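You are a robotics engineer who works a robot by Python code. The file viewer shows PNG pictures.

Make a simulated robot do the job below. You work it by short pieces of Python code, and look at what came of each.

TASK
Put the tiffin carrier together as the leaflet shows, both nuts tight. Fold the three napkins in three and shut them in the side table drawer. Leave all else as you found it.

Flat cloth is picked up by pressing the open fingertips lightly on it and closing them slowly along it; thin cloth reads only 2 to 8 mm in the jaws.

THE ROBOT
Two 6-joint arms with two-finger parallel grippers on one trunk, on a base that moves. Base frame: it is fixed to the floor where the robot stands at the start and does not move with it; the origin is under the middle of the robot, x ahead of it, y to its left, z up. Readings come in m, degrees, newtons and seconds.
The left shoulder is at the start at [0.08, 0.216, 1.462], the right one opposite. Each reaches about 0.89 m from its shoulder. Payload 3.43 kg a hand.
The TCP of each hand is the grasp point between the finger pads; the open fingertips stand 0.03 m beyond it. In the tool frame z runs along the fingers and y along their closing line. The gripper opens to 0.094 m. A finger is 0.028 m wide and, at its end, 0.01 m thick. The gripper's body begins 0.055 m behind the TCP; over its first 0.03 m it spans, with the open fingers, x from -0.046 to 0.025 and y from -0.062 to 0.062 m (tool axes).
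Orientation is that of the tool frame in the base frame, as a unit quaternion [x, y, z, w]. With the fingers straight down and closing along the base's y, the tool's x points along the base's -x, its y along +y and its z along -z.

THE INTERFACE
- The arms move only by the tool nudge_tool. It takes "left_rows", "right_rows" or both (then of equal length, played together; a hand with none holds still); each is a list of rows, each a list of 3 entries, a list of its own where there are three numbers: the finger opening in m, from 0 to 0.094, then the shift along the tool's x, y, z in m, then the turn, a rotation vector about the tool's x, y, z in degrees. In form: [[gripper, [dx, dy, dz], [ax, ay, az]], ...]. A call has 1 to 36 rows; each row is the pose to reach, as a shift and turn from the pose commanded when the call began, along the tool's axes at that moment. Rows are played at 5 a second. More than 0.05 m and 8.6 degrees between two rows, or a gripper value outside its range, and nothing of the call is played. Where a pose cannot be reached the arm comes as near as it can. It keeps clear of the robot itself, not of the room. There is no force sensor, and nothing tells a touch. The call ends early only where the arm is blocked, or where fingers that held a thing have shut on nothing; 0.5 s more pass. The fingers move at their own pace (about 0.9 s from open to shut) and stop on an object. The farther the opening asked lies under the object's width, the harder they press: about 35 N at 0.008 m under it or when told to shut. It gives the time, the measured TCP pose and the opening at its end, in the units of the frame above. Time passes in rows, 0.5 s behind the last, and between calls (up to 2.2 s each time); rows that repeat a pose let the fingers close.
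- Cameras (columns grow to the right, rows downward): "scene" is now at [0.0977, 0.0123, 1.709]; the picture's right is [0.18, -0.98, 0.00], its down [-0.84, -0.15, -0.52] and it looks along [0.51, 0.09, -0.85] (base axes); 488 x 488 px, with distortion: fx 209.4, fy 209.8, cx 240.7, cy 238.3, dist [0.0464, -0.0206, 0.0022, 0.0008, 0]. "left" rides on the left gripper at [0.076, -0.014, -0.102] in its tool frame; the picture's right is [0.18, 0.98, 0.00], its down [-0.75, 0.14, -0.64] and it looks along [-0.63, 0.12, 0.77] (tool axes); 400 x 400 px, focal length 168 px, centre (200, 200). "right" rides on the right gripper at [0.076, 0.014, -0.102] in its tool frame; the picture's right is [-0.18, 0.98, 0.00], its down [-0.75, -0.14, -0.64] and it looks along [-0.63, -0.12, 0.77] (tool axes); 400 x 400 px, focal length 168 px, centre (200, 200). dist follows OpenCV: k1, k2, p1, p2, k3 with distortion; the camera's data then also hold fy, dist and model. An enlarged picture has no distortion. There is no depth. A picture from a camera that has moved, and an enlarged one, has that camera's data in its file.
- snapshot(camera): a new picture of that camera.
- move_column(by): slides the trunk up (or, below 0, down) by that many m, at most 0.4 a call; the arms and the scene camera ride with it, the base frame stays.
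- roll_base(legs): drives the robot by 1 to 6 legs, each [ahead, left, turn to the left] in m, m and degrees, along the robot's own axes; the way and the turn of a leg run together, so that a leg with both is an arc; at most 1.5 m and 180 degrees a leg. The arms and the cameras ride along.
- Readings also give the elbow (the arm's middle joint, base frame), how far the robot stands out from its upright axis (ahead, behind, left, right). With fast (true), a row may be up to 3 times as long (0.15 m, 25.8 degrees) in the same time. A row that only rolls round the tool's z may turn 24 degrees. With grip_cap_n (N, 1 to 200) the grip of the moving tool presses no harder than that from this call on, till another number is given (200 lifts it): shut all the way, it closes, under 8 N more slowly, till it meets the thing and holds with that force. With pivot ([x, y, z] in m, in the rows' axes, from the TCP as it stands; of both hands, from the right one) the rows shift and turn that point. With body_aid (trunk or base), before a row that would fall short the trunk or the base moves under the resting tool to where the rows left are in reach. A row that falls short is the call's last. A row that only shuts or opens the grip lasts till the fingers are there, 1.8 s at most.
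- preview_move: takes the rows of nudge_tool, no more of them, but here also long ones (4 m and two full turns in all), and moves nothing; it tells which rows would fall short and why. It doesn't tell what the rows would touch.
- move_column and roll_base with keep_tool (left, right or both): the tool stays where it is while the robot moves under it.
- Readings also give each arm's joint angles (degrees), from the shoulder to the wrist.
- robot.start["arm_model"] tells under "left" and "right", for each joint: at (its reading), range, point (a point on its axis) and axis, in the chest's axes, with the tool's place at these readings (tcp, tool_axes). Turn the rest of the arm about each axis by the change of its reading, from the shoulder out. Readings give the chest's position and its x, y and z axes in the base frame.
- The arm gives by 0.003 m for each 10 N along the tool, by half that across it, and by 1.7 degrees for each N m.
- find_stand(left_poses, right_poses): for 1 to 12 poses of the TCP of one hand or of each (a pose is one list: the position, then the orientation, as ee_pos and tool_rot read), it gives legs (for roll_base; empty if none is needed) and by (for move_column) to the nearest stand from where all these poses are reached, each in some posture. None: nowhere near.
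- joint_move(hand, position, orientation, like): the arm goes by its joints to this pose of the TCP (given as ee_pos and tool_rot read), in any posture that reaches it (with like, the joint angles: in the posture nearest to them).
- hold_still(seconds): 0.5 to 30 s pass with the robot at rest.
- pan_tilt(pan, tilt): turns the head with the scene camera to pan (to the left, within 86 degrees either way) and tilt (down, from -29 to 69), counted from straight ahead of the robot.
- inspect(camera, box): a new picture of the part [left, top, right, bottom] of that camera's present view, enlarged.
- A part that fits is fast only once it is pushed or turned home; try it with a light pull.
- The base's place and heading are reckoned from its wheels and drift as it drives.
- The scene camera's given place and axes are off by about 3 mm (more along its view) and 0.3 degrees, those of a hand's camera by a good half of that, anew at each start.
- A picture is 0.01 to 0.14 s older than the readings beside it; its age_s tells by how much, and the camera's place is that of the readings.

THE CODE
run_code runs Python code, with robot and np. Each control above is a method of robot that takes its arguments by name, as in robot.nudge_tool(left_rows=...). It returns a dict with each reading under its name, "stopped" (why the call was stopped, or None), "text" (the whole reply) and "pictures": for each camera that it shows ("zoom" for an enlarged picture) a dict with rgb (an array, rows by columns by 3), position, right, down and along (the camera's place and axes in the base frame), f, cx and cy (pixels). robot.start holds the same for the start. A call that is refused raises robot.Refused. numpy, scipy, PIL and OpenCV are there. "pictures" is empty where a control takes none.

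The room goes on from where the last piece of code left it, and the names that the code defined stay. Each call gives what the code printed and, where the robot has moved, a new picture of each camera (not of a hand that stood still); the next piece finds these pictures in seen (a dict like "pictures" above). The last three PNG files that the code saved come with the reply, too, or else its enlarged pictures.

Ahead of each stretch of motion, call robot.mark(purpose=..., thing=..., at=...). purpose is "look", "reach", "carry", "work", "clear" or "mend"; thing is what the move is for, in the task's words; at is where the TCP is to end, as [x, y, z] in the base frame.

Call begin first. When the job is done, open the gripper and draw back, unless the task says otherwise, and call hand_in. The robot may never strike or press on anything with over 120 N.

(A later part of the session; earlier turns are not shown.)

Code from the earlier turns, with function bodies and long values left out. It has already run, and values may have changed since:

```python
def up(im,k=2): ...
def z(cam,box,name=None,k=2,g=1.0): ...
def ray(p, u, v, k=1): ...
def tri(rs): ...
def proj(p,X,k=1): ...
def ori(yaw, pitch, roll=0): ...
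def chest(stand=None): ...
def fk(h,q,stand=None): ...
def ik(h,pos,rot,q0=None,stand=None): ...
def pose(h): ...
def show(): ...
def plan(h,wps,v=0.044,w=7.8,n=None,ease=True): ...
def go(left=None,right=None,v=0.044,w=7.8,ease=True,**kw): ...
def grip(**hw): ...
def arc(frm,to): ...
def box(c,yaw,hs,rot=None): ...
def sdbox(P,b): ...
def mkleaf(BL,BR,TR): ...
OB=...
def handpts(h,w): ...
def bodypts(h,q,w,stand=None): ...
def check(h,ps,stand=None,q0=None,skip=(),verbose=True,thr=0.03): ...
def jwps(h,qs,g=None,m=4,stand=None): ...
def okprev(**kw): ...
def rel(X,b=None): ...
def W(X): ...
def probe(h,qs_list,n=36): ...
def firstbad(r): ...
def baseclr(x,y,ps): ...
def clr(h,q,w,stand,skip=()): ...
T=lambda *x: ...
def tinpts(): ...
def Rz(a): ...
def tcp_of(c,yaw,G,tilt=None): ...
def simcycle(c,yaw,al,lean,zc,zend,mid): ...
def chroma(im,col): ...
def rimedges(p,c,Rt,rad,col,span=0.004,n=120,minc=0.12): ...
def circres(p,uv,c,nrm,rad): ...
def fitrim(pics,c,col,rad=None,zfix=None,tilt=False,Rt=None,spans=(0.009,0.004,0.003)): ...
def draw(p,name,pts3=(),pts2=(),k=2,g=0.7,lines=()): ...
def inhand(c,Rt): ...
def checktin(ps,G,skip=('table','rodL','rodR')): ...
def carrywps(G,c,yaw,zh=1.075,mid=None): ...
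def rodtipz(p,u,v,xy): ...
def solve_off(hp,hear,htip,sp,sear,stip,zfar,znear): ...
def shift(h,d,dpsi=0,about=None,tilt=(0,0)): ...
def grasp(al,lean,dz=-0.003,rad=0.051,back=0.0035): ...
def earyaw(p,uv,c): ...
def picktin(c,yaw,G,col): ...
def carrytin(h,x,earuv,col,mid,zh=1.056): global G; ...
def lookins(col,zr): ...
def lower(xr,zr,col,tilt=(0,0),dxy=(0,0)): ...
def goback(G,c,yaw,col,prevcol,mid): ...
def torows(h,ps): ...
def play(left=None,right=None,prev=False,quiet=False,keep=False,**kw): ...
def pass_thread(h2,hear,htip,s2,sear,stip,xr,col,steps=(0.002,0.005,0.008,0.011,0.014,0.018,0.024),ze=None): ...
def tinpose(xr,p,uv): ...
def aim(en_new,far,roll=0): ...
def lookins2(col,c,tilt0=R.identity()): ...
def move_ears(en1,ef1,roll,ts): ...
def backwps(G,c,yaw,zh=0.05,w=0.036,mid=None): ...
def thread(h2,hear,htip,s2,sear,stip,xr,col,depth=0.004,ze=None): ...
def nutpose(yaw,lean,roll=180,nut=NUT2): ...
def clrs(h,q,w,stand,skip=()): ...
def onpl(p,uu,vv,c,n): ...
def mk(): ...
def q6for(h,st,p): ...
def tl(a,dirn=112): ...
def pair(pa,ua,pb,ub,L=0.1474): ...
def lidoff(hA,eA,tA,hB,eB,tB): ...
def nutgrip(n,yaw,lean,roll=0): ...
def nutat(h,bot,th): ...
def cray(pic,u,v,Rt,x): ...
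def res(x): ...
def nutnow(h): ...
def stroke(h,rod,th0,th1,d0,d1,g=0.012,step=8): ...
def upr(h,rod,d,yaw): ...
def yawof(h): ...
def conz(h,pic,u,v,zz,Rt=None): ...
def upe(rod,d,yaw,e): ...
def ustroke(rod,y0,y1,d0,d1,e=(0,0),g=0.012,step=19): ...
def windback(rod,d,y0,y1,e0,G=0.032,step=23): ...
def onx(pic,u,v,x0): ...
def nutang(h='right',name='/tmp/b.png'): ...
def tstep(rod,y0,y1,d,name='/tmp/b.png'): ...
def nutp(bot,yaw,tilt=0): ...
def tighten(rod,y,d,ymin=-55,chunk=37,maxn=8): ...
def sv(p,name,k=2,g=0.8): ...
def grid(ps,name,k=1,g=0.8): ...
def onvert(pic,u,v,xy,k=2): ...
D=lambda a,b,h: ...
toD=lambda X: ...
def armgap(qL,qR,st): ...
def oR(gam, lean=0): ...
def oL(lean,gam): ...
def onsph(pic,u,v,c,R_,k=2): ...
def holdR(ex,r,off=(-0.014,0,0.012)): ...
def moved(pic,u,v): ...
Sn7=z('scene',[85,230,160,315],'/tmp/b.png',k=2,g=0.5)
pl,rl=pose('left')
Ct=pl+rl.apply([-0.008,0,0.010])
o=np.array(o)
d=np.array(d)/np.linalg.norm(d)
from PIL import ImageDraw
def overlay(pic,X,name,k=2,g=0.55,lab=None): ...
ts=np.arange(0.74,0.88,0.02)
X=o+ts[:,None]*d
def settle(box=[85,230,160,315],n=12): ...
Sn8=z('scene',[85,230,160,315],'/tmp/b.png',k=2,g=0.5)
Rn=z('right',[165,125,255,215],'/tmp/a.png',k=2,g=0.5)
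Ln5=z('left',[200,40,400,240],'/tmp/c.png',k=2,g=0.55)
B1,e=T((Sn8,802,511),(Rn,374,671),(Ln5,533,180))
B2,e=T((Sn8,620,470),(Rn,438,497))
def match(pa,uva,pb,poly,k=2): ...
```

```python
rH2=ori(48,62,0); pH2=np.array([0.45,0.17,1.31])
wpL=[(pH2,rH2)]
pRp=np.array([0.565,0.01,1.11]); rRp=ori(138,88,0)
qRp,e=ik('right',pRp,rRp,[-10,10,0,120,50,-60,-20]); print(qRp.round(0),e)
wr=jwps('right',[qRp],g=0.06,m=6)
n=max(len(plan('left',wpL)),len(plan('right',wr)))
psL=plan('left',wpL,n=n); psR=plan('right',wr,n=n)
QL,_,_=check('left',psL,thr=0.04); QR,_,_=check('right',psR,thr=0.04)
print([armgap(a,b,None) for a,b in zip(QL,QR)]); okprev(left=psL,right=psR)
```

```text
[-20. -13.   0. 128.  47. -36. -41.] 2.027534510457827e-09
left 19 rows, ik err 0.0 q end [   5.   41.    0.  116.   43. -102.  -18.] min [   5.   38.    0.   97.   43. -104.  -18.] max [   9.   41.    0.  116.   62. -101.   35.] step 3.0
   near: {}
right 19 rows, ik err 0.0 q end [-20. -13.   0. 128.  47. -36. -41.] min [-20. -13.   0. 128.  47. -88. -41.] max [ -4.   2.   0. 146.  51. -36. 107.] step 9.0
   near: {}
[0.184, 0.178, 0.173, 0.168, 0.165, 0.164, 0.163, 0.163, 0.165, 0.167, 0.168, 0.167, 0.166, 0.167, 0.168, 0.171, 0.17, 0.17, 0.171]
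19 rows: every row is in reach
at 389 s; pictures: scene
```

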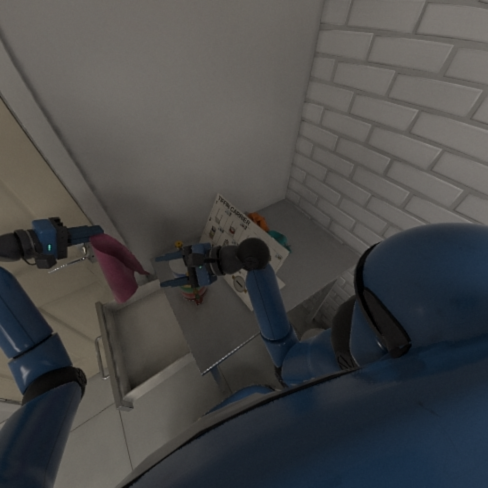

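```python
import inspect as _i
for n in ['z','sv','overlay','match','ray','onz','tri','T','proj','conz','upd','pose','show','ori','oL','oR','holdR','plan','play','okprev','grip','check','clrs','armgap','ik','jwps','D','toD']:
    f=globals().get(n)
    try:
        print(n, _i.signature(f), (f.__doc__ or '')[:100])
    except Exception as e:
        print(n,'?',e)
print(OB.keys() if isinstance(OB,dict) else OB)
print(len(psL),len(psR))
print(psL[-1],psR[-1])
s=robot.snapshot(camera='scene')['pictures']['scene']; sv(s,'s.png',2)
l=robot.snapshot(camera='left')['pictures']['left']; sv(l,'l.png',2)
r=robot.snapshot(camera='right')['pictures']['right']; sv(r,'r.png',2)
```

```text
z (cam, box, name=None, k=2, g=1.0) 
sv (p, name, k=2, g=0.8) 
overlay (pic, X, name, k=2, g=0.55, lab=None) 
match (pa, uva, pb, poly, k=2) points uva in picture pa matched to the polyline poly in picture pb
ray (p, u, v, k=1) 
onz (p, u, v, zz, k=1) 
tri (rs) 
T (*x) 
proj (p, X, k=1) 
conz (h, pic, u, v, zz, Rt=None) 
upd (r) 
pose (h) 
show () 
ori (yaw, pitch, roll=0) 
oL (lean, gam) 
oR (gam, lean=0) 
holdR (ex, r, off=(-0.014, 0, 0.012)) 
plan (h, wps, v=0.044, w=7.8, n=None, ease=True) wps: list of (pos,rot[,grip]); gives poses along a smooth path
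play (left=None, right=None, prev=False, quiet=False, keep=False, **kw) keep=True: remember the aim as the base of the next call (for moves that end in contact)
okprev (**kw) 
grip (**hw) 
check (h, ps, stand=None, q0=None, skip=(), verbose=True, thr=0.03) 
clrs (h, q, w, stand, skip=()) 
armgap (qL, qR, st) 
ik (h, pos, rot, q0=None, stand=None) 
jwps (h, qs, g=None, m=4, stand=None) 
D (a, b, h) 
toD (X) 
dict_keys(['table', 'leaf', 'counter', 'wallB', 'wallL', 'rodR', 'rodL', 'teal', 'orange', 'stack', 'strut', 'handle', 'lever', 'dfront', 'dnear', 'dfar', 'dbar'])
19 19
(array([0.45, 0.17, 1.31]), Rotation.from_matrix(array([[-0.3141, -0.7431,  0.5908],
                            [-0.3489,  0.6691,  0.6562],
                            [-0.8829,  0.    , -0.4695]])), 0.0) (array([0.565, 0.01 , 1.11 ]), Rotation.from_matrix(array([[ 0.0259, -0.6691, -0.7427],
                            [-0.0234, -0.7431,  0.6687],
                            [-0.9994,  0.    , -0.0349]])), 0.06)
at 389 s; pictures: s.png, l.png, r.png
```

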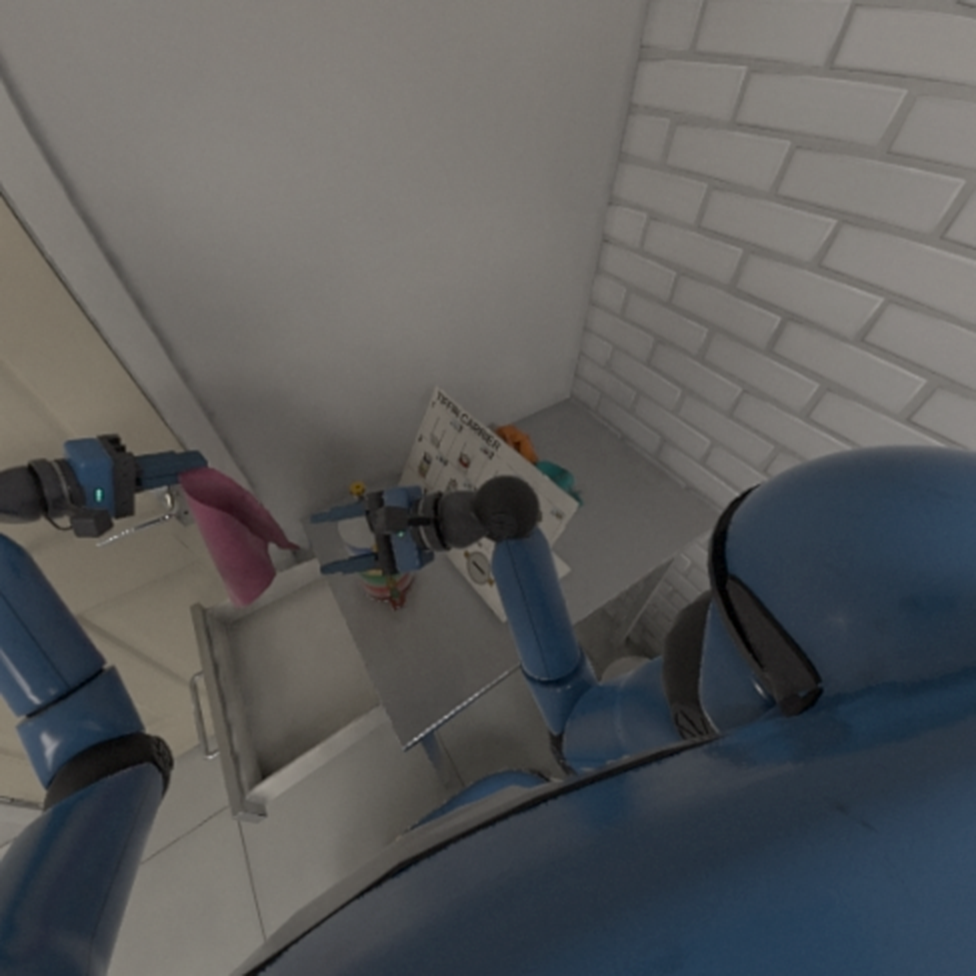

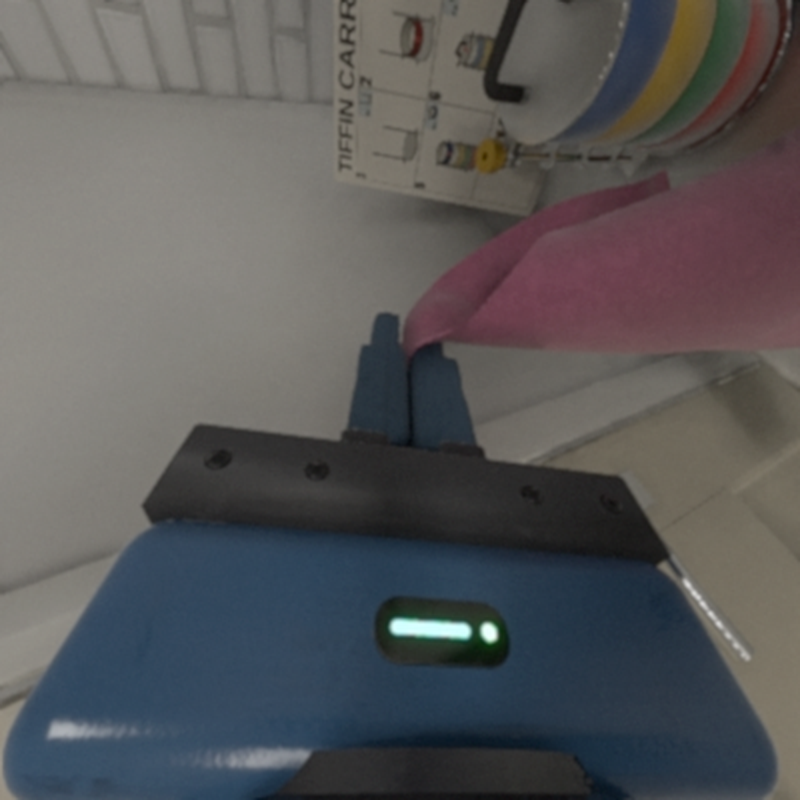

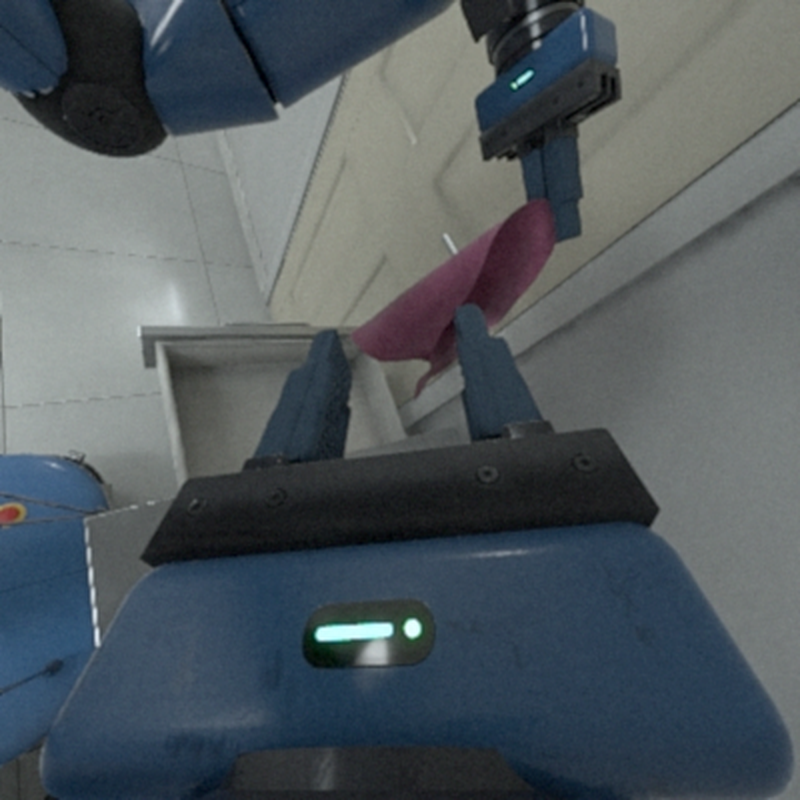

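```python
print(check('left',psL)); print(check('right',psR))
robot.mark(purpose='reach',thing='second corner of the pink napkin',at=[0.565,0.01,1.11])
r=play(left=psL,right=psR)
show()
```

```text
left 19 rows, ik err 0.0 q end [   5.   41.    0.  116.   43. -102.  -18.] min [   5.   38.    0.   97.   43. -104.  -18.] max [   9.   41.    0.  116.   62. -101.   35.] step 3.0
   near: {}
(array([[   8.7949,   38.0244,    0.    ,   97.3993,   62.1478, -101.1688,   35.4559],
       [   8.5564,   38.358 ,    0.    ,   98.5698,   60.9263, -101.6458,   32.686 ],
       [   8.3117,   38.6661,    0.    ,   99.734 ,   59.7031, -102.0735,   29.8677],
       [   8.0616,   38.9489,    0.    ,  100.8917,   58.4806, -102.4505,   27.0024],
       [   7.8073,   39.2066,    0.    ,  102.0424,   57.2614, -102.7755,   24.0912],
       [   7.5498,   39.4399,    0.    ,  103.1853,   56.0485, -103.0471,   21.1354],
       [   7.2902,   39.6495,    0.    ,  104.3192,   54.8451, -103.2641,   18.1362],
       [   7.0298,   39.8361,    0.    ,  105.4426,   53.6548, -103.4251,   15.095 ],
       [   6.77  ,   40.001 ,    0.    ,  106.5541,   52.4816, -103.5292,   12.0132],
       [   6.5119,   40.1453,    0.    ,  107.6518,   51.3294, -103.5754,    8.8924],
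       [   6.2572,   40.2706,    0.    ,  108.7337,   50.2029, -103.5631,    5.7343],
       [   6.0072,   40.3785,    0.    ,  109.7978,   49.1066, -103.4917,    2.5407],
       [   5.7635,   40.4711,    0.    ,  110.8419,   48.0454, -103.3611,   -0.6864],
       [   5.5276,   40.5505,    0.    ,  111.8637,   47.0243, -103.1716,   -3.945 ],
       [   5.3013,   40.6194,    0.    ,  112.8608,   46.0485, -102.9238,   -7.2328],
       [   5.0861,   40.6805,    0.    ,  113.8308,   45.1234, -102.6188,  -10.5476],
       [   4.8838,   40.7372,    0.    ,  114.7712,   44.2541, -102.2582,  -13.887 ],
       [   4.7322,   40.7818,    0.    ,  115.5006,   43.6024, -101.9311,  -16.5745],
       [   4.6602,   40.8045,    0.    ,  115.8572,   43.2921, -101.7552,  -17.9231]]), 9.358513584660802e-12, {('hand', 'table'): (0.386, 0), ('hand', 'leaf'): (0.45, 0), ('hand', 'counter'): (0.812, 7), ('hand', 'wallB'): (0.913, 0), ('hand', 'wallL'): (0.164, 4), ('hand', 'rodR'): (0.258, 0), ('hand', 'rodL'): (0.239, 0), ('hand', 'teal'): (0.653, 0), ('hand', 'orange'): (0.637, 0), ('hand', 'stack'): (0.23, 0), ('hand', 'strut'): (0.449, 0), ('hand', 'handle'): (0.223, 0), ('hand', 'lever'): (0.181, 0), ('hand', 'dfront'): (0.416, 0), ('hand', 'dnear'): (0.487, 0), ('hand', 'dfar'): (0.439, 0), ('hand', 'dbar'): (0.478, 0), ('upper', 'table'): (0.329, 18), ('upper', 'leaf'): (0.515, 18), ('upper', 'counter'): (0.588, 18), ('upper', 'wallB'): (0.988, 0), ('upper', 'wallL'): (0.431, 18), ('upper', 'rodR'): (0.297, 18), ('upper', 'rodL'): (0.39, 18), ('upper', 'teal'): (0.712, 18), ('upper', 'orange'): (0.753, 18), ('upper', 'stack'): (0.295, 18), ('upper', 'strut'): (0.534, 17), ('upper', 'handle'): (0.325, 18), ('upper', 'lever'): (0.354, 18), ('upper', 'dfront'): (0.267, 0), ('upper', 'dnear'):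 (0.29, 0), ('upper', 'dfar'): (0.472, 18), ('upper', 'dbar'): (0.342, 0), ('fore', 'table'): (0.339, 18), ('fore', 'leaf'): (0.525, 18), ('fore', 'counter'): (0.632, 0), ('fore', 'wallB'): (1.031, 18), ('fore', 'wallL'): (0.208, 0), ('fore', 'rodR'): (0.307, 18), ('fore', 'rodL'): (0.382, 11), ('fore', 'teal'): (0.722, 18), ('fore', 'orange'): (0.762, 18), ('fore', 'stack'): (0.303, 17), ('fore', 'strut'): (0.544, 17), ('fore', 'handle'): (0.326, 17), ('fore', 'lever'): (0.267, 0), ('fore', 'dfront'): (0.277, 0), ('fore', 'dnear'): (0.3, 0), ('fore', 'dfar'): (0.45, 0), ('fore', 'dbar'): (0.352, 0)})
right 19 rows, ik err 0.0 q end [-20. -13.   0. 128.  47. -36. -41.] min [-20. -13.   0. 128.  47. -88. -41.] max [ -4.   2.   0. 146.  51. -36. 107.] step 9.0
   near: {}
(array([[ -4.4365,   2.0603,   0.    , 145.9805,  50.6231, -87.8374, 107.3377],
       [ -5.3246,   1.1405,   0.    , 144.9473,  50.3699, -84.7928,  98.517 ],
       [ -6.2063,   0.2509,   0.    , 143.8809,  50.1613, -81.7877,  89.6778],
       [ -7.0846,  -0.6421,   0.    , 142.7939,  49.9831, -78.7599,  80.8159],
       [ -7.9989,  -1.5756,   0.    , 141.7361,  49.7081, -75.6732,  71.9827],
       [ -8.9009,  -2.4935,   0.    , 140.6663,  49.4652, -72.6148,  63.1527],
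       [ -9.7859,  -3.3907,   0.    , 139.5887,  49.2573, -69.6003,  54.3324],
       [-10.6936,  -4.3243,   0.    , 138.529 ,  49.0058, -66.5011,  45.5516],
       [-11.5816,  -5.224 ,   0.    , 137.4709,  48.7699, -63.4954,  36.8064],
       [-12.4597,  -6.12  ,   0.    , 136.4143,  48.5504, -60.5064,  28.0881],
       [-13.3548,  -7.0592,   0.    , 135.3338,  48.3877, -57.3545,  19.3534],
       [-14.2267,  -7.9226,   0.    , 134.3117,  48.1026, -54.4786,  10.7856],
       [-15.098 ,  -8.7207,   0.    , 133.3638,  47.5898, -51.8427,   2.4716],
       [-15.9839,  -9.5826,   0.    , 132.3326,  47.2675, -48.9027,  -5.9686],
       [-16.8327, -10.5401,   0.    , 131.2426,  47.3115, -45.7341, -14.6749],
       [-17.6509, -11.5059,   0.    , 130.1793,  47.4555, -42.6518, -23.4099],
       [-18.5043, -12.3545,   0.    , 129.1972,  47.1625, -39.8513, -31.688 ],
       [-19.1987, -13.0017,   0.    , 128.4136,  46.8043, -37.62  , -38.1508],
       [-19.5418, -13.3238,   0.    , 128.0034,  46.6624, -36.467 , -41.401 ]]), 2.996857339196131e-08, {('hand', 'table'): (0.187, 18), ('hand', 'leaf'): (0.232, 18), ('hand', 'counter'): (0.478, 18), ('hand', 'wallB'): (0.634, 0), ('hand', 'wallL'): (0.329, 15), ('hand', 'rodR'): (0.067, 18), ('hand', 'rodL'): (0.17, 18), ('hand', 'teal'): (0.428, 18), ('hand', 'orange'): (0.487, 18), ('hand', 'stack'): (0.095, 18), ('hand', 'strut'): (0.238, 18), ('hand', 'handle'): (0.092, 18), ('hand', 'lever'): (0.312, 18), ('hand', 'dfront'): (0.357, 18), ('hand', 'dnear'): (0.244, 18), ('hand', 'dfar'): (0.4, 18), ('hand', 'dbar'): (0.428, 18), ('upper', 'table'): (0.201, 0), ('upper', 'leaf'): (0.228, 0), ('upper', 'counter'): (0.13, 18), ('upper', 'wallB'): (0.558, 18), ('upper', 'wallL'): (0.671, 0), ('upper', 'rodR'): (0.332, 0), ('upper', 'rodL'):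 (0.473, 0), ('upper', 'teal'): (0.434, 0), ('upper', 'orange'): (0.569, 0), ('upper', 'stack'): (0.355, 0), ('upper', 'strut'): (0.277, 0), ('upper', 'handle'): (0.383, 0), ('upper', 'lever'): (0.691, 0), ('upper', 'dfront'): (0.497, 0), ('upper', 'dnear'): (0.352, 0), ('upper', 'dfar'): (0.65, 0), ('upper', 'dbar'): (0.612, 0), ('fore', 'table'): (0.211, 13), ('fore', 'leaf'): (0.194, 0), ('fore', 'counter'): (0.14, 18), ('fore', 'wallB'): (0.582, 18), ('fore', 'wallL'): (0.472, 8), ('fore', 'rodR'): (0.155, 18), ('fore', 'rodL'): (0.293, 18), ('fore', 'teal'): (0.408, 0), ('fore', 'orange'): (0.499, 18), ('fore', 'stack'): (0.192, 18), ('fore', 'strut'): (0.223, 18), ('fore', 'handle'): (0.194, 16), ('fore', 'lever'): (0.504, 18), ('fore', 'dfront'): (0.452, 18), ('fore', 'dnear'): (0.331, 18), ('fore', 'dfar'): (0.526, 18), ('fore', 'dbar'): (0.544, 18)})
left 19 rows; off mm [-0.5 -0.8  0. ] deg [-0.07 -0.2  -0.31] w 0.0062
right 19 rows; off mm [-0.2 -0.7  0.2] deg [ 0.    0.26 -0.1 ] w 0.0601
left [0.4495 0.1692 1.31  ] z [ 0.596  0.652 -0.468] y [-0.739  0.673 -0.003] w 0.0062 q [4.8, 40.8, 0.0, 115.9, 43.7, -101.8, -17.8] elb [0.349, -0.123, 1.129]
right [0.5648 0.0093 1.1102] z [-0.742  0.67  -0.031] y [-0.67  -0.742  0.003] w 0.0601 q [-19.7, -13.5, 0.0, 128.1, 46.5, -36.0, -41.1] elb [0.834, -0.409, 1.018]
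base [0.6034, -0.4555, 92.9] chest [0.6034, -0.4546, 1.3793] out [0.66, 0.36, 0.37, 0.33] t 392.9
at 393 s; pictures: scene, right, left
```

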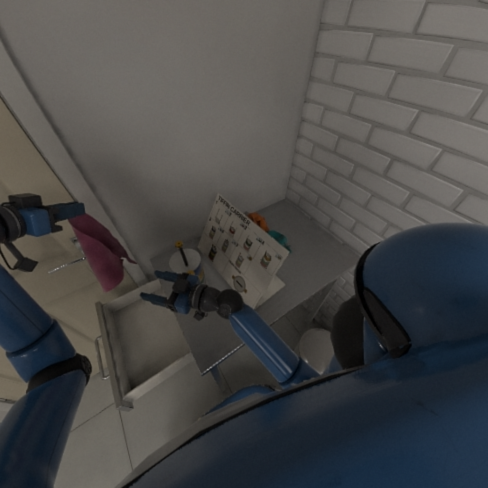

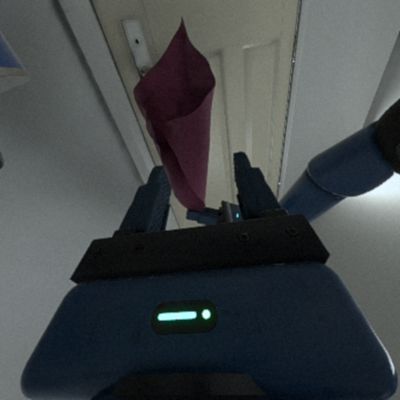

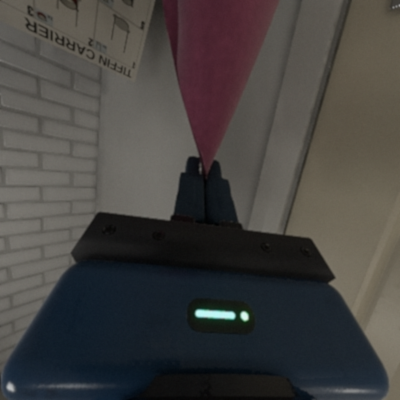

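```python
zr=z('right',[105,5,265,165],'zr.png',k=2,g=0.55)
zs=z('scene',[55,195,165,305],'zs.png',k=2,g=0.55)
zl=z('left',[110,0,310,200],'zl.png',k=2,g=0.55)
print(zr['rgb'].shape, zs['rgb'].shape, zl['rgb'].shape)
```

```text
(400, 400, 3) (488, 488, 3) (400, 400, 3)
at 396 s; pictures: zr.png, zs.png, zl.png
```

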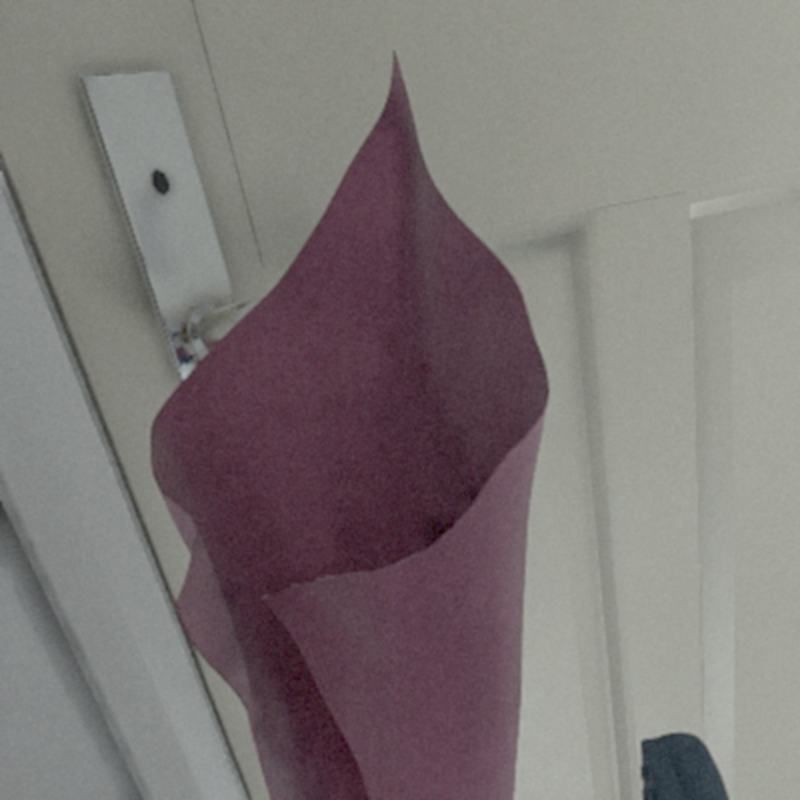

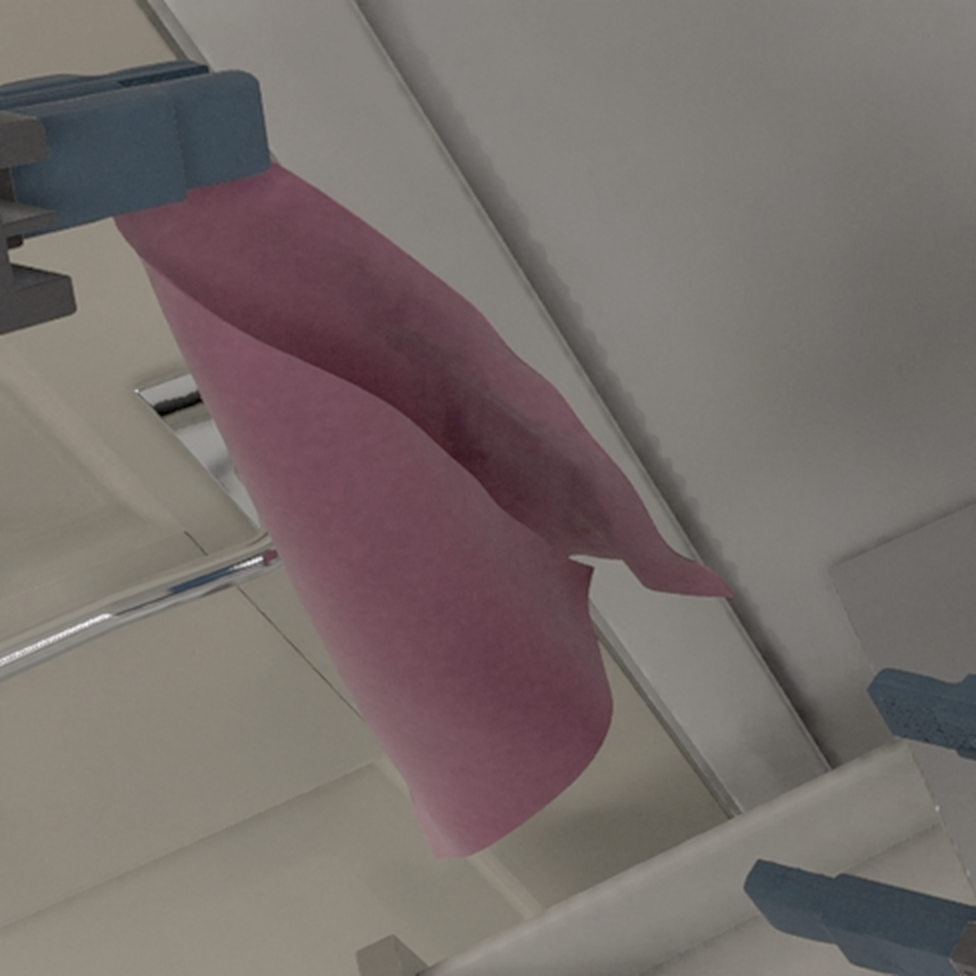

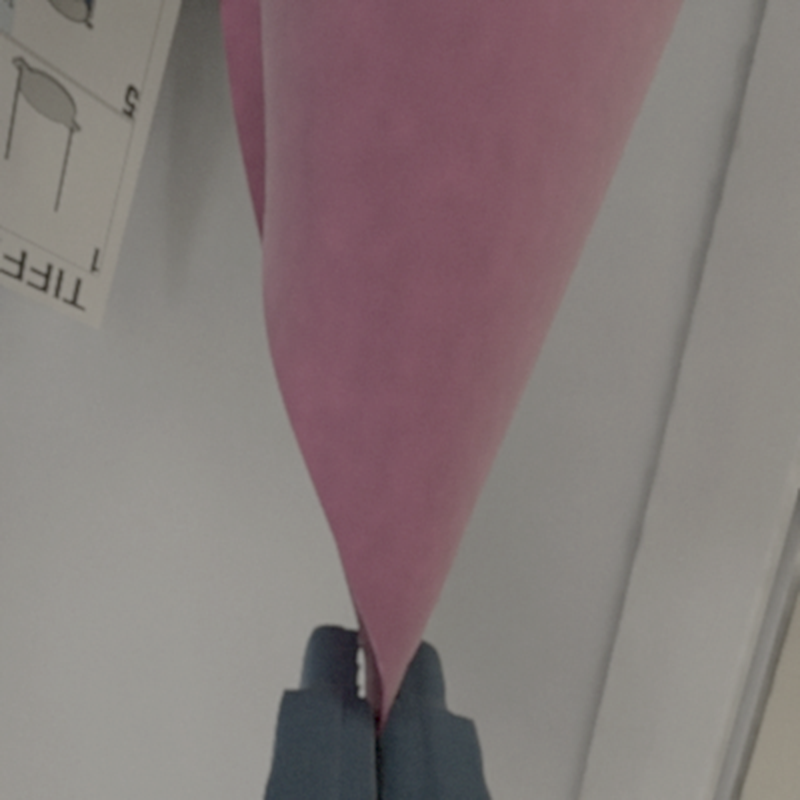

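```python
np.set_printoptions(precision=4,suppress=True)
print(T((zs,592/2,567/2),(zr,263/2,597/2)))
print(T((zs,733/2,597/2),(zr,176/2,607/2)))
print(T((zs,437/2,857/2),(zr,395/2,50/2)))
# top edge
print(match(zs,[(540,537),(490,500),(440,448),(370,392),(290,355),(200,303)],zr,[(263,597),(300,650),(335,720),(360,770),(370,800)]))
print(match(zs,[(590,610),(605,660),(610,715),(580,770),(530,820)],zr,[(263,597),(320,577),(380,570),(430,548),(470,505),(510,450),(545,410),(548,385),(520,290),(440,195),(410,110),(395,50)]))
```

```text
(array([0.3366, 0.4874, 1.0006]), [0.025292406107457383, 0.0252924061074572])
(array([0.3678, 0.4694, 0.9986]), [0.020390369978051263, 0.02039036997805115])
(array([0.2543, 0.4935, 0.9061]), [0.040815754813420244, 0.04081575481342034])
(540, 537) [0.4881 0.1405 1.1516] 0.0001
(490, 500) [0.4776 0.1557 1.1598] 0.0001
(440, 448) [0.467  0.1744 1.1699] 0.002
(370, 392) [0.4523 0.1966 1.182 ] 0.0026
(290, 355) [0.4361 0.2156 1.1924] 0.0
(200, 303) [0.4091 0.2579 1.1907] 0.0
[[0.4881 0.1405 1.1516]
 [0.4776 0.1557 1.1598]
 [0.467  0.1744 1.1699]
 [0.4523 0.1966 1.182 ]
 [0.4361 0.2156 1.1924]
 [0.4091 0.2579 1.1907]]
(590, 610) [0.4813 0.1611 1.0889] 0.0
(605, 660) [0.4822 0.1398 1.0849] 0.0001
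(610, 715) [0.4804 0.1166 1.0833] 0.0001
(580, 770) [0.4668 0.1032 1.0774] 0.0001
(530, 820) [0.4462 0.0995 1.0665] 0.0001
[[0.4813 0.1611 1.0889]
 [0.4822 0.1398 1.0849]
 [0.4804 0.1166 1.0833]
 [0.4668 0.1032 1.0774]
 [0.4462 0.0995 1.0665]]
at 396 s; pictures: none, as the robot has not moved
```

```python
print(T((zs,592,567),(zr,263,597)))
print(T((zs,733,597),(zr,176,607)))
print(T((zs,437,857),(zr,395,50)))
```

```text
(array([0.4833, 0.1761, 1.0921]), [0.0023492336390506384, 0.0023492336390505187])
(array([0.5246, 0.1504, 1.0805]), [0.001638048677651263, 0.0016380486776513092])
(array([0.3817, 0.1741, 0.973 ]), [0.0015274817243105955, 0.001527481724310703])
at 396 s; pictures: none, as the robot has not moved
```

```python
import time, scipy.sparse as sp, scipy.sparse.linalg as spl
from scipy.spatial import cKDTree
from scipy.spatial.transform import Rotation as Rot
class Cloth:
    def __init__(s,N=15,L=0.246,Lg=0.03,ks=4000.,dc=0.012):
        s.N=N;s.L=L;h=L/(N-1);s.h=h
        I,J=np.meshgrid(range(N),range(N),indexing='ij'); s.uv=np.c_[I.ravel(),J.ravel()]*h
        ix=lambda i,j:i*N+j
        tr=[]
        for i in range(N-1):
            for j in range(N-1):
                if (i+j)%2==0: tr+=[(ix(i,j),ix(i+1,j),ix(i+1,j+1)),(ix(i,j),ix(i+1,j+1),ix(i,j+1))]
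                else: tr+=[(ix(i,j),ix(i+1,j),ix(i,j+1)),(ix(i+1,j),ix(i+1,j+1),ix(i,j+1))]
        s.tr=np.array(tr); ed={}
        for t in tr:
            for k in range(3):
                a,b,c=t[k],t[(k+1)%3],t[(k+2)%3]; ed.setdefault((min(a,b),max(a,b)),[]).append(c)
        s.e=np.array(list(ed)); s.l0=np.linalg.norm(s.uv[s.e[:,0]]-s.uv[s.e[:,1]],axis=1)
        n=N*N; s.n=n; m=np.zeros(n)
        for t in tr: m[list(t)]+=h*h/6
        s.m=m  # weight per unit area = 1
        Q=sp.lil_matrix((n,n))
        def cot(a,b): return (a@b)/abs(a[0]*b[1]-a[1]*b[0])
        for (a,b),cs in ed.items():
            if len(cs)<2: continue
            c,d=cs; P=s.uv
            e0=P[b]-P[a];e1=P[c]-P[a];e2=P[d]-P[a];e3=P[c]-P[b];e4=P[d]-P[b]
            c01,c02,c03,c04=cot(e0,e1),cot(e0,e2),cot(-e0,e3),cot(-e0,e4)
            K=np.array([c03+c04,c01+c02,-c01-c03,-c02-c04]); idx=[a,b,c,d]
            Q[np.ix_(idx,idx)]+=np.outer(K,K)/(h*h)
        s.Q=Q.tocsr(); s.Q3=sp.kron(s.Q,sp.eye(3)).tocsr(); s.B=Lg**3; s.ks=ks*L*L/100; s.dc=dc
        s.A,s.B1,s.B2,s.C=0,ix(N-1,0),ix(0,N-1),ix(N-1,N-1)
    def pairs(s,x):
        p=cKDTree(x).query_pairs(s.dc*1.5,output_type='ndarray')
        if len(p)==0: return p
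        return p[np.linalg.norm(s.uv[p[:,0]]-s.uv[p[:,1]],axis=1)>2.3*s.h]
    def E(s,x,x0,pins,reg,pp,full=False):
        n=s.n; g=np.zeros((n,3)); E=(s.m*x[:,2]).sum(); g[:,2]+=s.m
        Qx=s.Q@x; E+=0.5*s.B*(x*Qx).sum(); g+=s.B*Qx
        d=x-x0; E+=0.5*reg*(s.m[:,None]*d*d).sum(); g+=reg*s.m[:,None]*d; dg=reg*s.m.copy()
        for idx,P in pins:
            d=x[idx]-P; E+=0.5*s.ks*10*(d*d).sum(); g[idx]+=s.ks*10*d; dg[idx]+=s.ks*10
        ee=s.e; l0=s.l0; k=np.full(len(ee),s.ks)
        if len(pp):
            l=np.linalg.norm(x[pp[:,0]]-x[pp[:,1]],axis=1); q=pp[l<s.dc]
            ee=np.r_[ee,q]; l0=np.r_[l0,np.full(len(q),s.dc)]; k=np.r_[k,np.full(len(q),s.ks*0.3)]
        v=x[ee[:,0]]-x[ee[:,1]]; l=np.linalg.norm(v,axis=1); u=v/l[:,None]
        E+=0.5*(k*(l-l0)**2).sum(); f=(k*(l-l0))[:,None]*u
        np.add.at(g,ee[:,0],f); np.add.at(g,ee[:,1],-f)
        if not full: return E
        uu=u[:,:,None]*u[:,None,:]; t=np.maximum(0,1-l0/l)
        Hb=k[:,None,None]*(uu+t[:,None,None]*(np.eye(3)-uu))
        R=[];C=[];Vv=[]
        for a,b,sg in((0,0,1),(1,1,1),(0,1,-1),(1,0,-1)):
            R.append((3*ee[:,a][:,None,None]+np.arange(3)[None,:,None]+np.zeros((1,1,3),int)).ravel())
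            C.append((3*ee[:,b][:,None,None]+np.arange(3)[None,None,:]+np.zeros((1,3,1),int)).ravel()); Vv.append(sg*Hb.ravel())
        H=sp.coo_matrix((np.concatenate(Vv),(np.concatenate(R),np.concatenate(C))),shape=(3*n,3*n)).tocsr()+s.B*s.Q3+sp.diags(np.repeat(dg,3))
        return E,g,H
    def relax(s,x,pins,steps=30,reg=10.,mx=0.005):
        for it in range(steps):
            pp=s.pairs(x); E,g,H=s.E(x,x,pins,reg,pp,True)
            dx=-spl.spsolve(H.tocsc(),g.ravel()).reshape(-1,3); a=min(1,mx/np.abs(dx).max())
            while a>1e-3 and s.E(x+a*dx,x,pins,reg,pp)>E: a/=2
            x=x+a*dx
            if np.abs(dx).max()<3e-5: break
        return x
def pinL(c,p,R,ang=60,tip=(-0.008,0,0.010)):
    a1,a2=np.radians(ang-45),np.radians(ang+45)
    e1=np.array([np.sin(a1),0,np.cos(a1)]);e2=np.array([np.sin(a2),0,np.cos(a2)])
    P=np.array(tip)+c.uv[:,:1]*e1+c.uv[:,1:]*e2
    idx=np.array([0,1,c.N]); return idx,p+R.apply(P[idx]),p+R.apply(P)
pL,RL=np.array([0.4495,0.1692,1.31]),ori(48,62,0)
res={}
t0=time.time()
for Lg in (0.015,0.022,0.03):
    c=Cloth(Lg=Lg); idx,P,x=pinL(c,pL,RL)
    nrm=np.array([0.743,-0.669,0]); x=x+nrm*(3*(c.uv[:,0]-c.uv[:,1])**2)[:,None]*0.4
    x=c.relax(x,[(idx,P)],steps=250,reg=3.); res[Lg]=(c,x)
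    print(Lg,x[c.B1],x[c.B2],x[c.C],round(time.time()-t0,1))
print('real',[0.5246,0.1504,1.0805],[0.4833,0.1761,1.0921],[0.3817,0.1741,0.973])
```

```text
0.015 [0.5379 0.1207 1.0715] [0.5262 0.1202 1.0688] [0.4249 0.2106 0.9372] 0.9
0.022 [0.5459 0.1284 1.0742] [0.5154 0.0953 1.0736] [0.4249 0.2107 0.937 ] 1.5
0.03 [0.5999 0.2037 1.0932] [0.4463 0.0363 1.0924] [0.4361 0.2002 0.9355] 2.2
real [0.5246, 0.1504, 1.0805] [0.4833, 0.1761, 1.0921] [0.3817, 0.1741, 0.973]
at 396 s; pictures: none, as the robot has not moved
```

```python
zr=z('right',[105,5,265,165],'zr.png',k=2,g=0.55)
zs=z('scene',[55,195,165,305],'zs.png',k=2,g=0.55)
r=robot.snapshot(camera='right')['pictures']['right']; sv(r,'r.png',2,0.55)
```

```text
at 399 s; pictures: zr.png, zs.png, r.png
```

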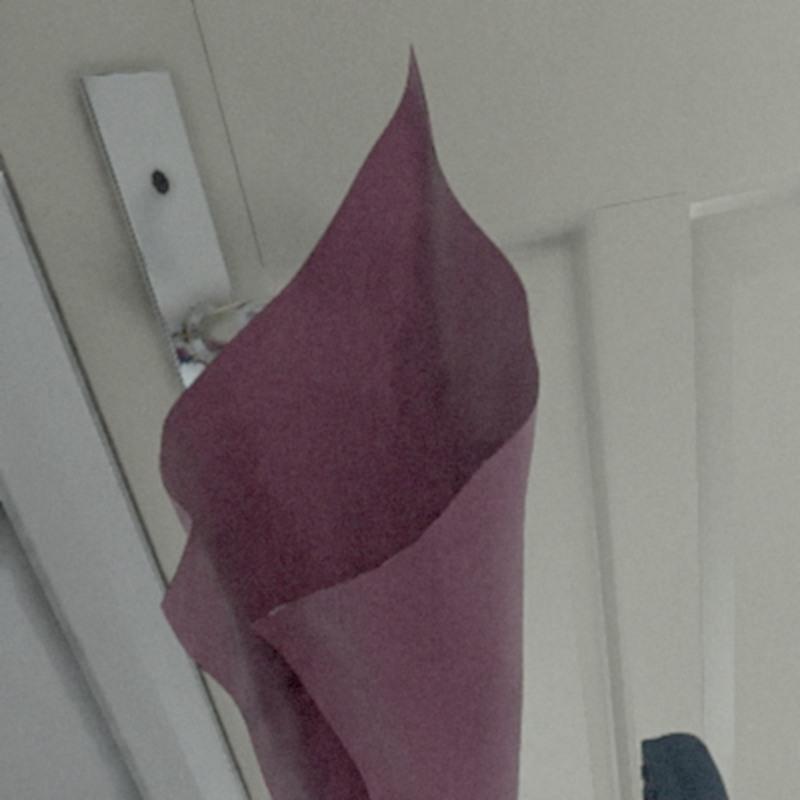

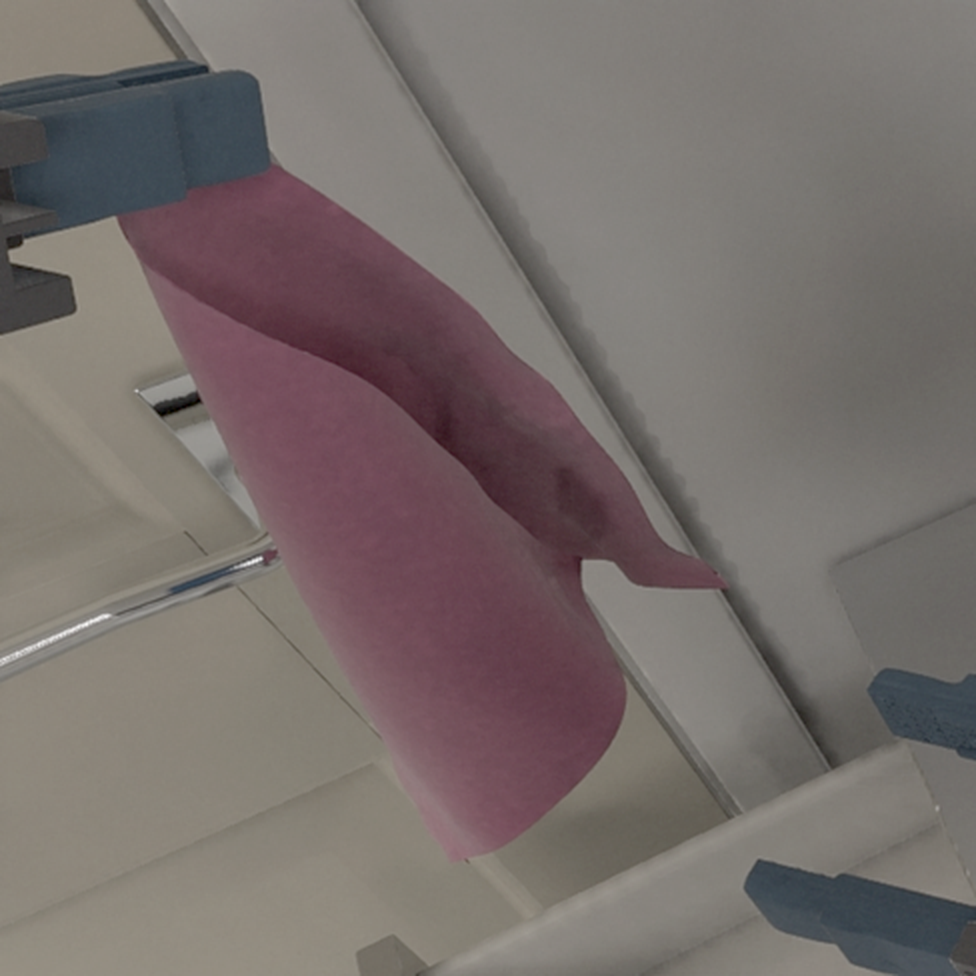

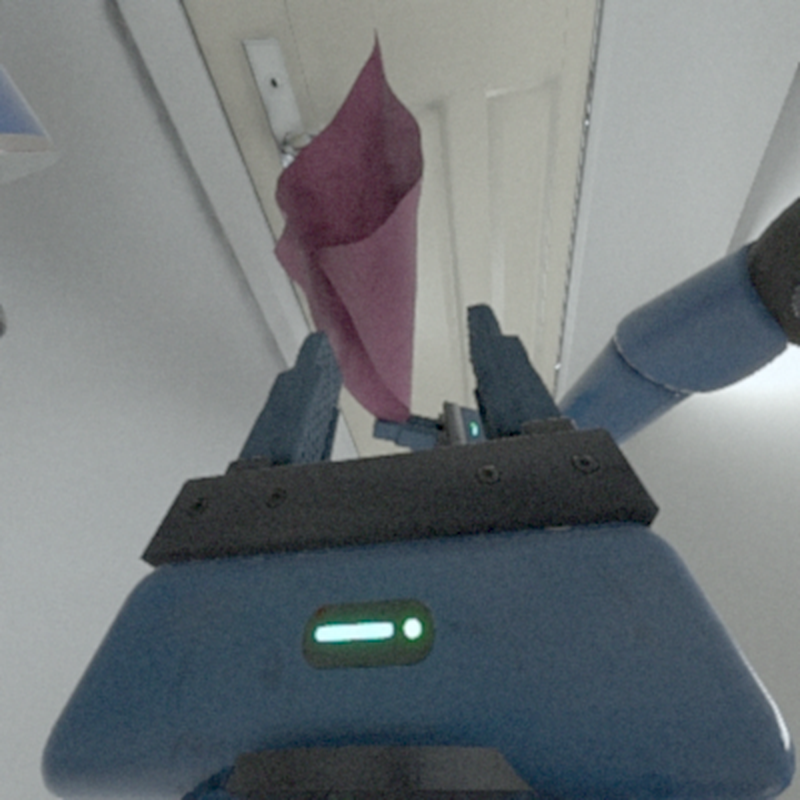

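```python
def desc(c,x):
    A=x[c.A]; out=''
    for nm,i,j in (('B1',c.B1,c.B1+2),('B2',c.B2,c.B2+2*c.N)):
        d=x[i]-x[j]; out+=f" {nm} {np.round(x[i]-A,3)} points yaw {np.degrees(np.arctan2(d[1],d[0])):.0f} el {np.degrees(np.arcsin(d[2]/np.linalg.norm(d))):.0f};"
    return out+f" C {np.round(x[c.C]-A,3)}"
for Lg in (0.016,0.02,0.024):
    c=Cloth(Lg=Lg,ks=30000.); idx,P,x=pinL(c,pL,RL)
    nrm=np.array([0.743,-0.669,0]); x=x+nrm*(3*(c.uv[:,0]-c.uv[:,1])**2)[:,None]*0.4
    x=c.relax(x,[(idx,P)],steps=600,reg=2.); res[Lg]=(c,x)
    print(Lg,desc(c,x))
    for lean in (75,90,105):
        idx,P,_=pinL(c,pL,ori(48,lean,0)); x=c.relax(x,[(idx,P)],steps=300,reg=2.); print('   lean',lean,desc(c,x))
A=np.array([0.4579,0.1785,1.3124])
print('real',np.array([[0.5246,0.1504,1.0805],[0.4833,0.1761,1.0921],[0.3817,0.1741,0.973]])-A)
```

```text
0.016  B1 [ 0.076 -0.063 -0.219] points yaw -65 el 26; B2 [ 0.065 -0.06  -0.224] points yaw -11 el 22; C [-0.036  0.039 -0.348]
   lean 75  B1 [ 0.037 -0.079 -0.216] points yaw -97 el 25; B2 [ 0.052 -0.064 -0.229] points yaw -22 el 20; C [-0.01   0.058 -0.346]
   lean 90  B1 [ 0.025 -0.074 -0.216] points yaw -113 el 22; B2 [ 0.048 -0.061 -0.23 ] points yaw -29 el 19; C [ 0.006  0.063 -0.343]
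   lean 105  B1 [-0.01  -0.07  -0.212] points yaw -139 el 21; B2 [ 0.018 -0.067 -0.226] points yaw -49 el 19; C [ 0.028  0.06  -0.339]
0.02  B1 [ 0.07  -0.061 -0.22 ] points yaw -85 el 23; B2 [ 0.062 -0.07  -0.221] points yaw -8 el 23; C [-0.039  0.042 -0.347]
   lean 75  B1 [ 0.044 -0.076 -0.214] points yaw -107 el 24; B2 [ 0.037 -0.083 -0.228] points yaw -34 el 21; C [-0.011  0.063 -0.346]
   lean 90  B1 [ 0.006 -0.082 -0.208] points yaw -134 el 25; B2 [ 0.014 -0.065 -0.237] points yaw -43 el 14; C [ 0.023  0.069 -0.342]
   lean 105  B1 [-0.034 -0.067 -0.204] points yaw -163 el 24; B2 [-0.014 -0.054 -0.235] points yaw -62 el 12; C [ 0.046  0.059 -0.338]
0.024  B1 [ 0.105 -0.04  -0.213] points yaw -62 el 26; B2 [ 0.042 -0.103 -0.215] points yaw -28 el 25; C [-0.038  0.042 -0.348]
   lean 75  B1 [ 0.083 -0.069 -0.208] points yaw -88 el 27; B2 [ 0.016 -0.098 -0.224] points yaw -46 el 22; C [-0.011  0.063 -0.346]
   lean 90  B1 [ 0.027 -0.093 -0.202] points yaw -123 el 27; B2 [-0.026 -0.075 -0.232] points yaw -70 el 17; C [ 0.029  0.07  -0.342]
   lean 105  B1 [-0.014 -0.09  -0.198] points yaw -146 el 27; B2 [-0.054 -0.055 -0.228] points yaw -90 el 16; C [ 0.05   0.059 -0.338]
real [[ 0.0667 -0.0281 -0.2319]
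 [ 0.0254 -0.0024 -0.2203]
 [-0.0762 -0.0044 -0.3394]]
at 399 s; pictures: none, as the robot has not moved
```

```python
print(T((zs,725,587),(zr,162,607)))
print('top edge'); Et=match(zs,[(700,562),(672,548),(640,495),(600,440),(550,383)],zr,[(162,607),(175,635),(200,665),(235,700),(250,745),(270,800)])
print('bottom edge'); Eb=match(zs,[(700,588),(680,588),(640,585),(615,562),(585,560)],zr,[(162,607),(180,570),(192,525),(168,490),(160,450),(175,405),(280,290)])
zr2=z('right',[125,85,195,155],'zr.png',k=2,g=0.5)
zs2=z('scene',[105,235,150,280],'zs.png',k=2,g=0.5)
```

```text
(array([0.5237, 0.1571, 1.0805]), [0.0004572872495224988, 0.0004572872495224686])
top edge
(700, 562) [0.5277 0.1298 1.1267] 0.0
(672, 548) [0.5185 0.1468 1.1199] 0.0
(640, 495) [0.516  0.1543 1.1409] 0.0012
(600, 440) [0.5076 0.1748 1.1505] 0.0034
(550, 383) [0.4971 0.1974 1.161 ] 0.0048
bottom edge
(700, 588) [0.5154 0.1632 1.0781] 0.0001
(680, 588) [0.5083 0.1687 1.0757] 0.0
(640, 585) [0.4938 0.1824 1.0699] 0.0001
(615, 562) [0.4877 0.1952 1.0726] 0.0
(585, 560) [0.4717 0.2224 1.0511] 0.0
at 401 s; pictures: zr.png, zs.png
```

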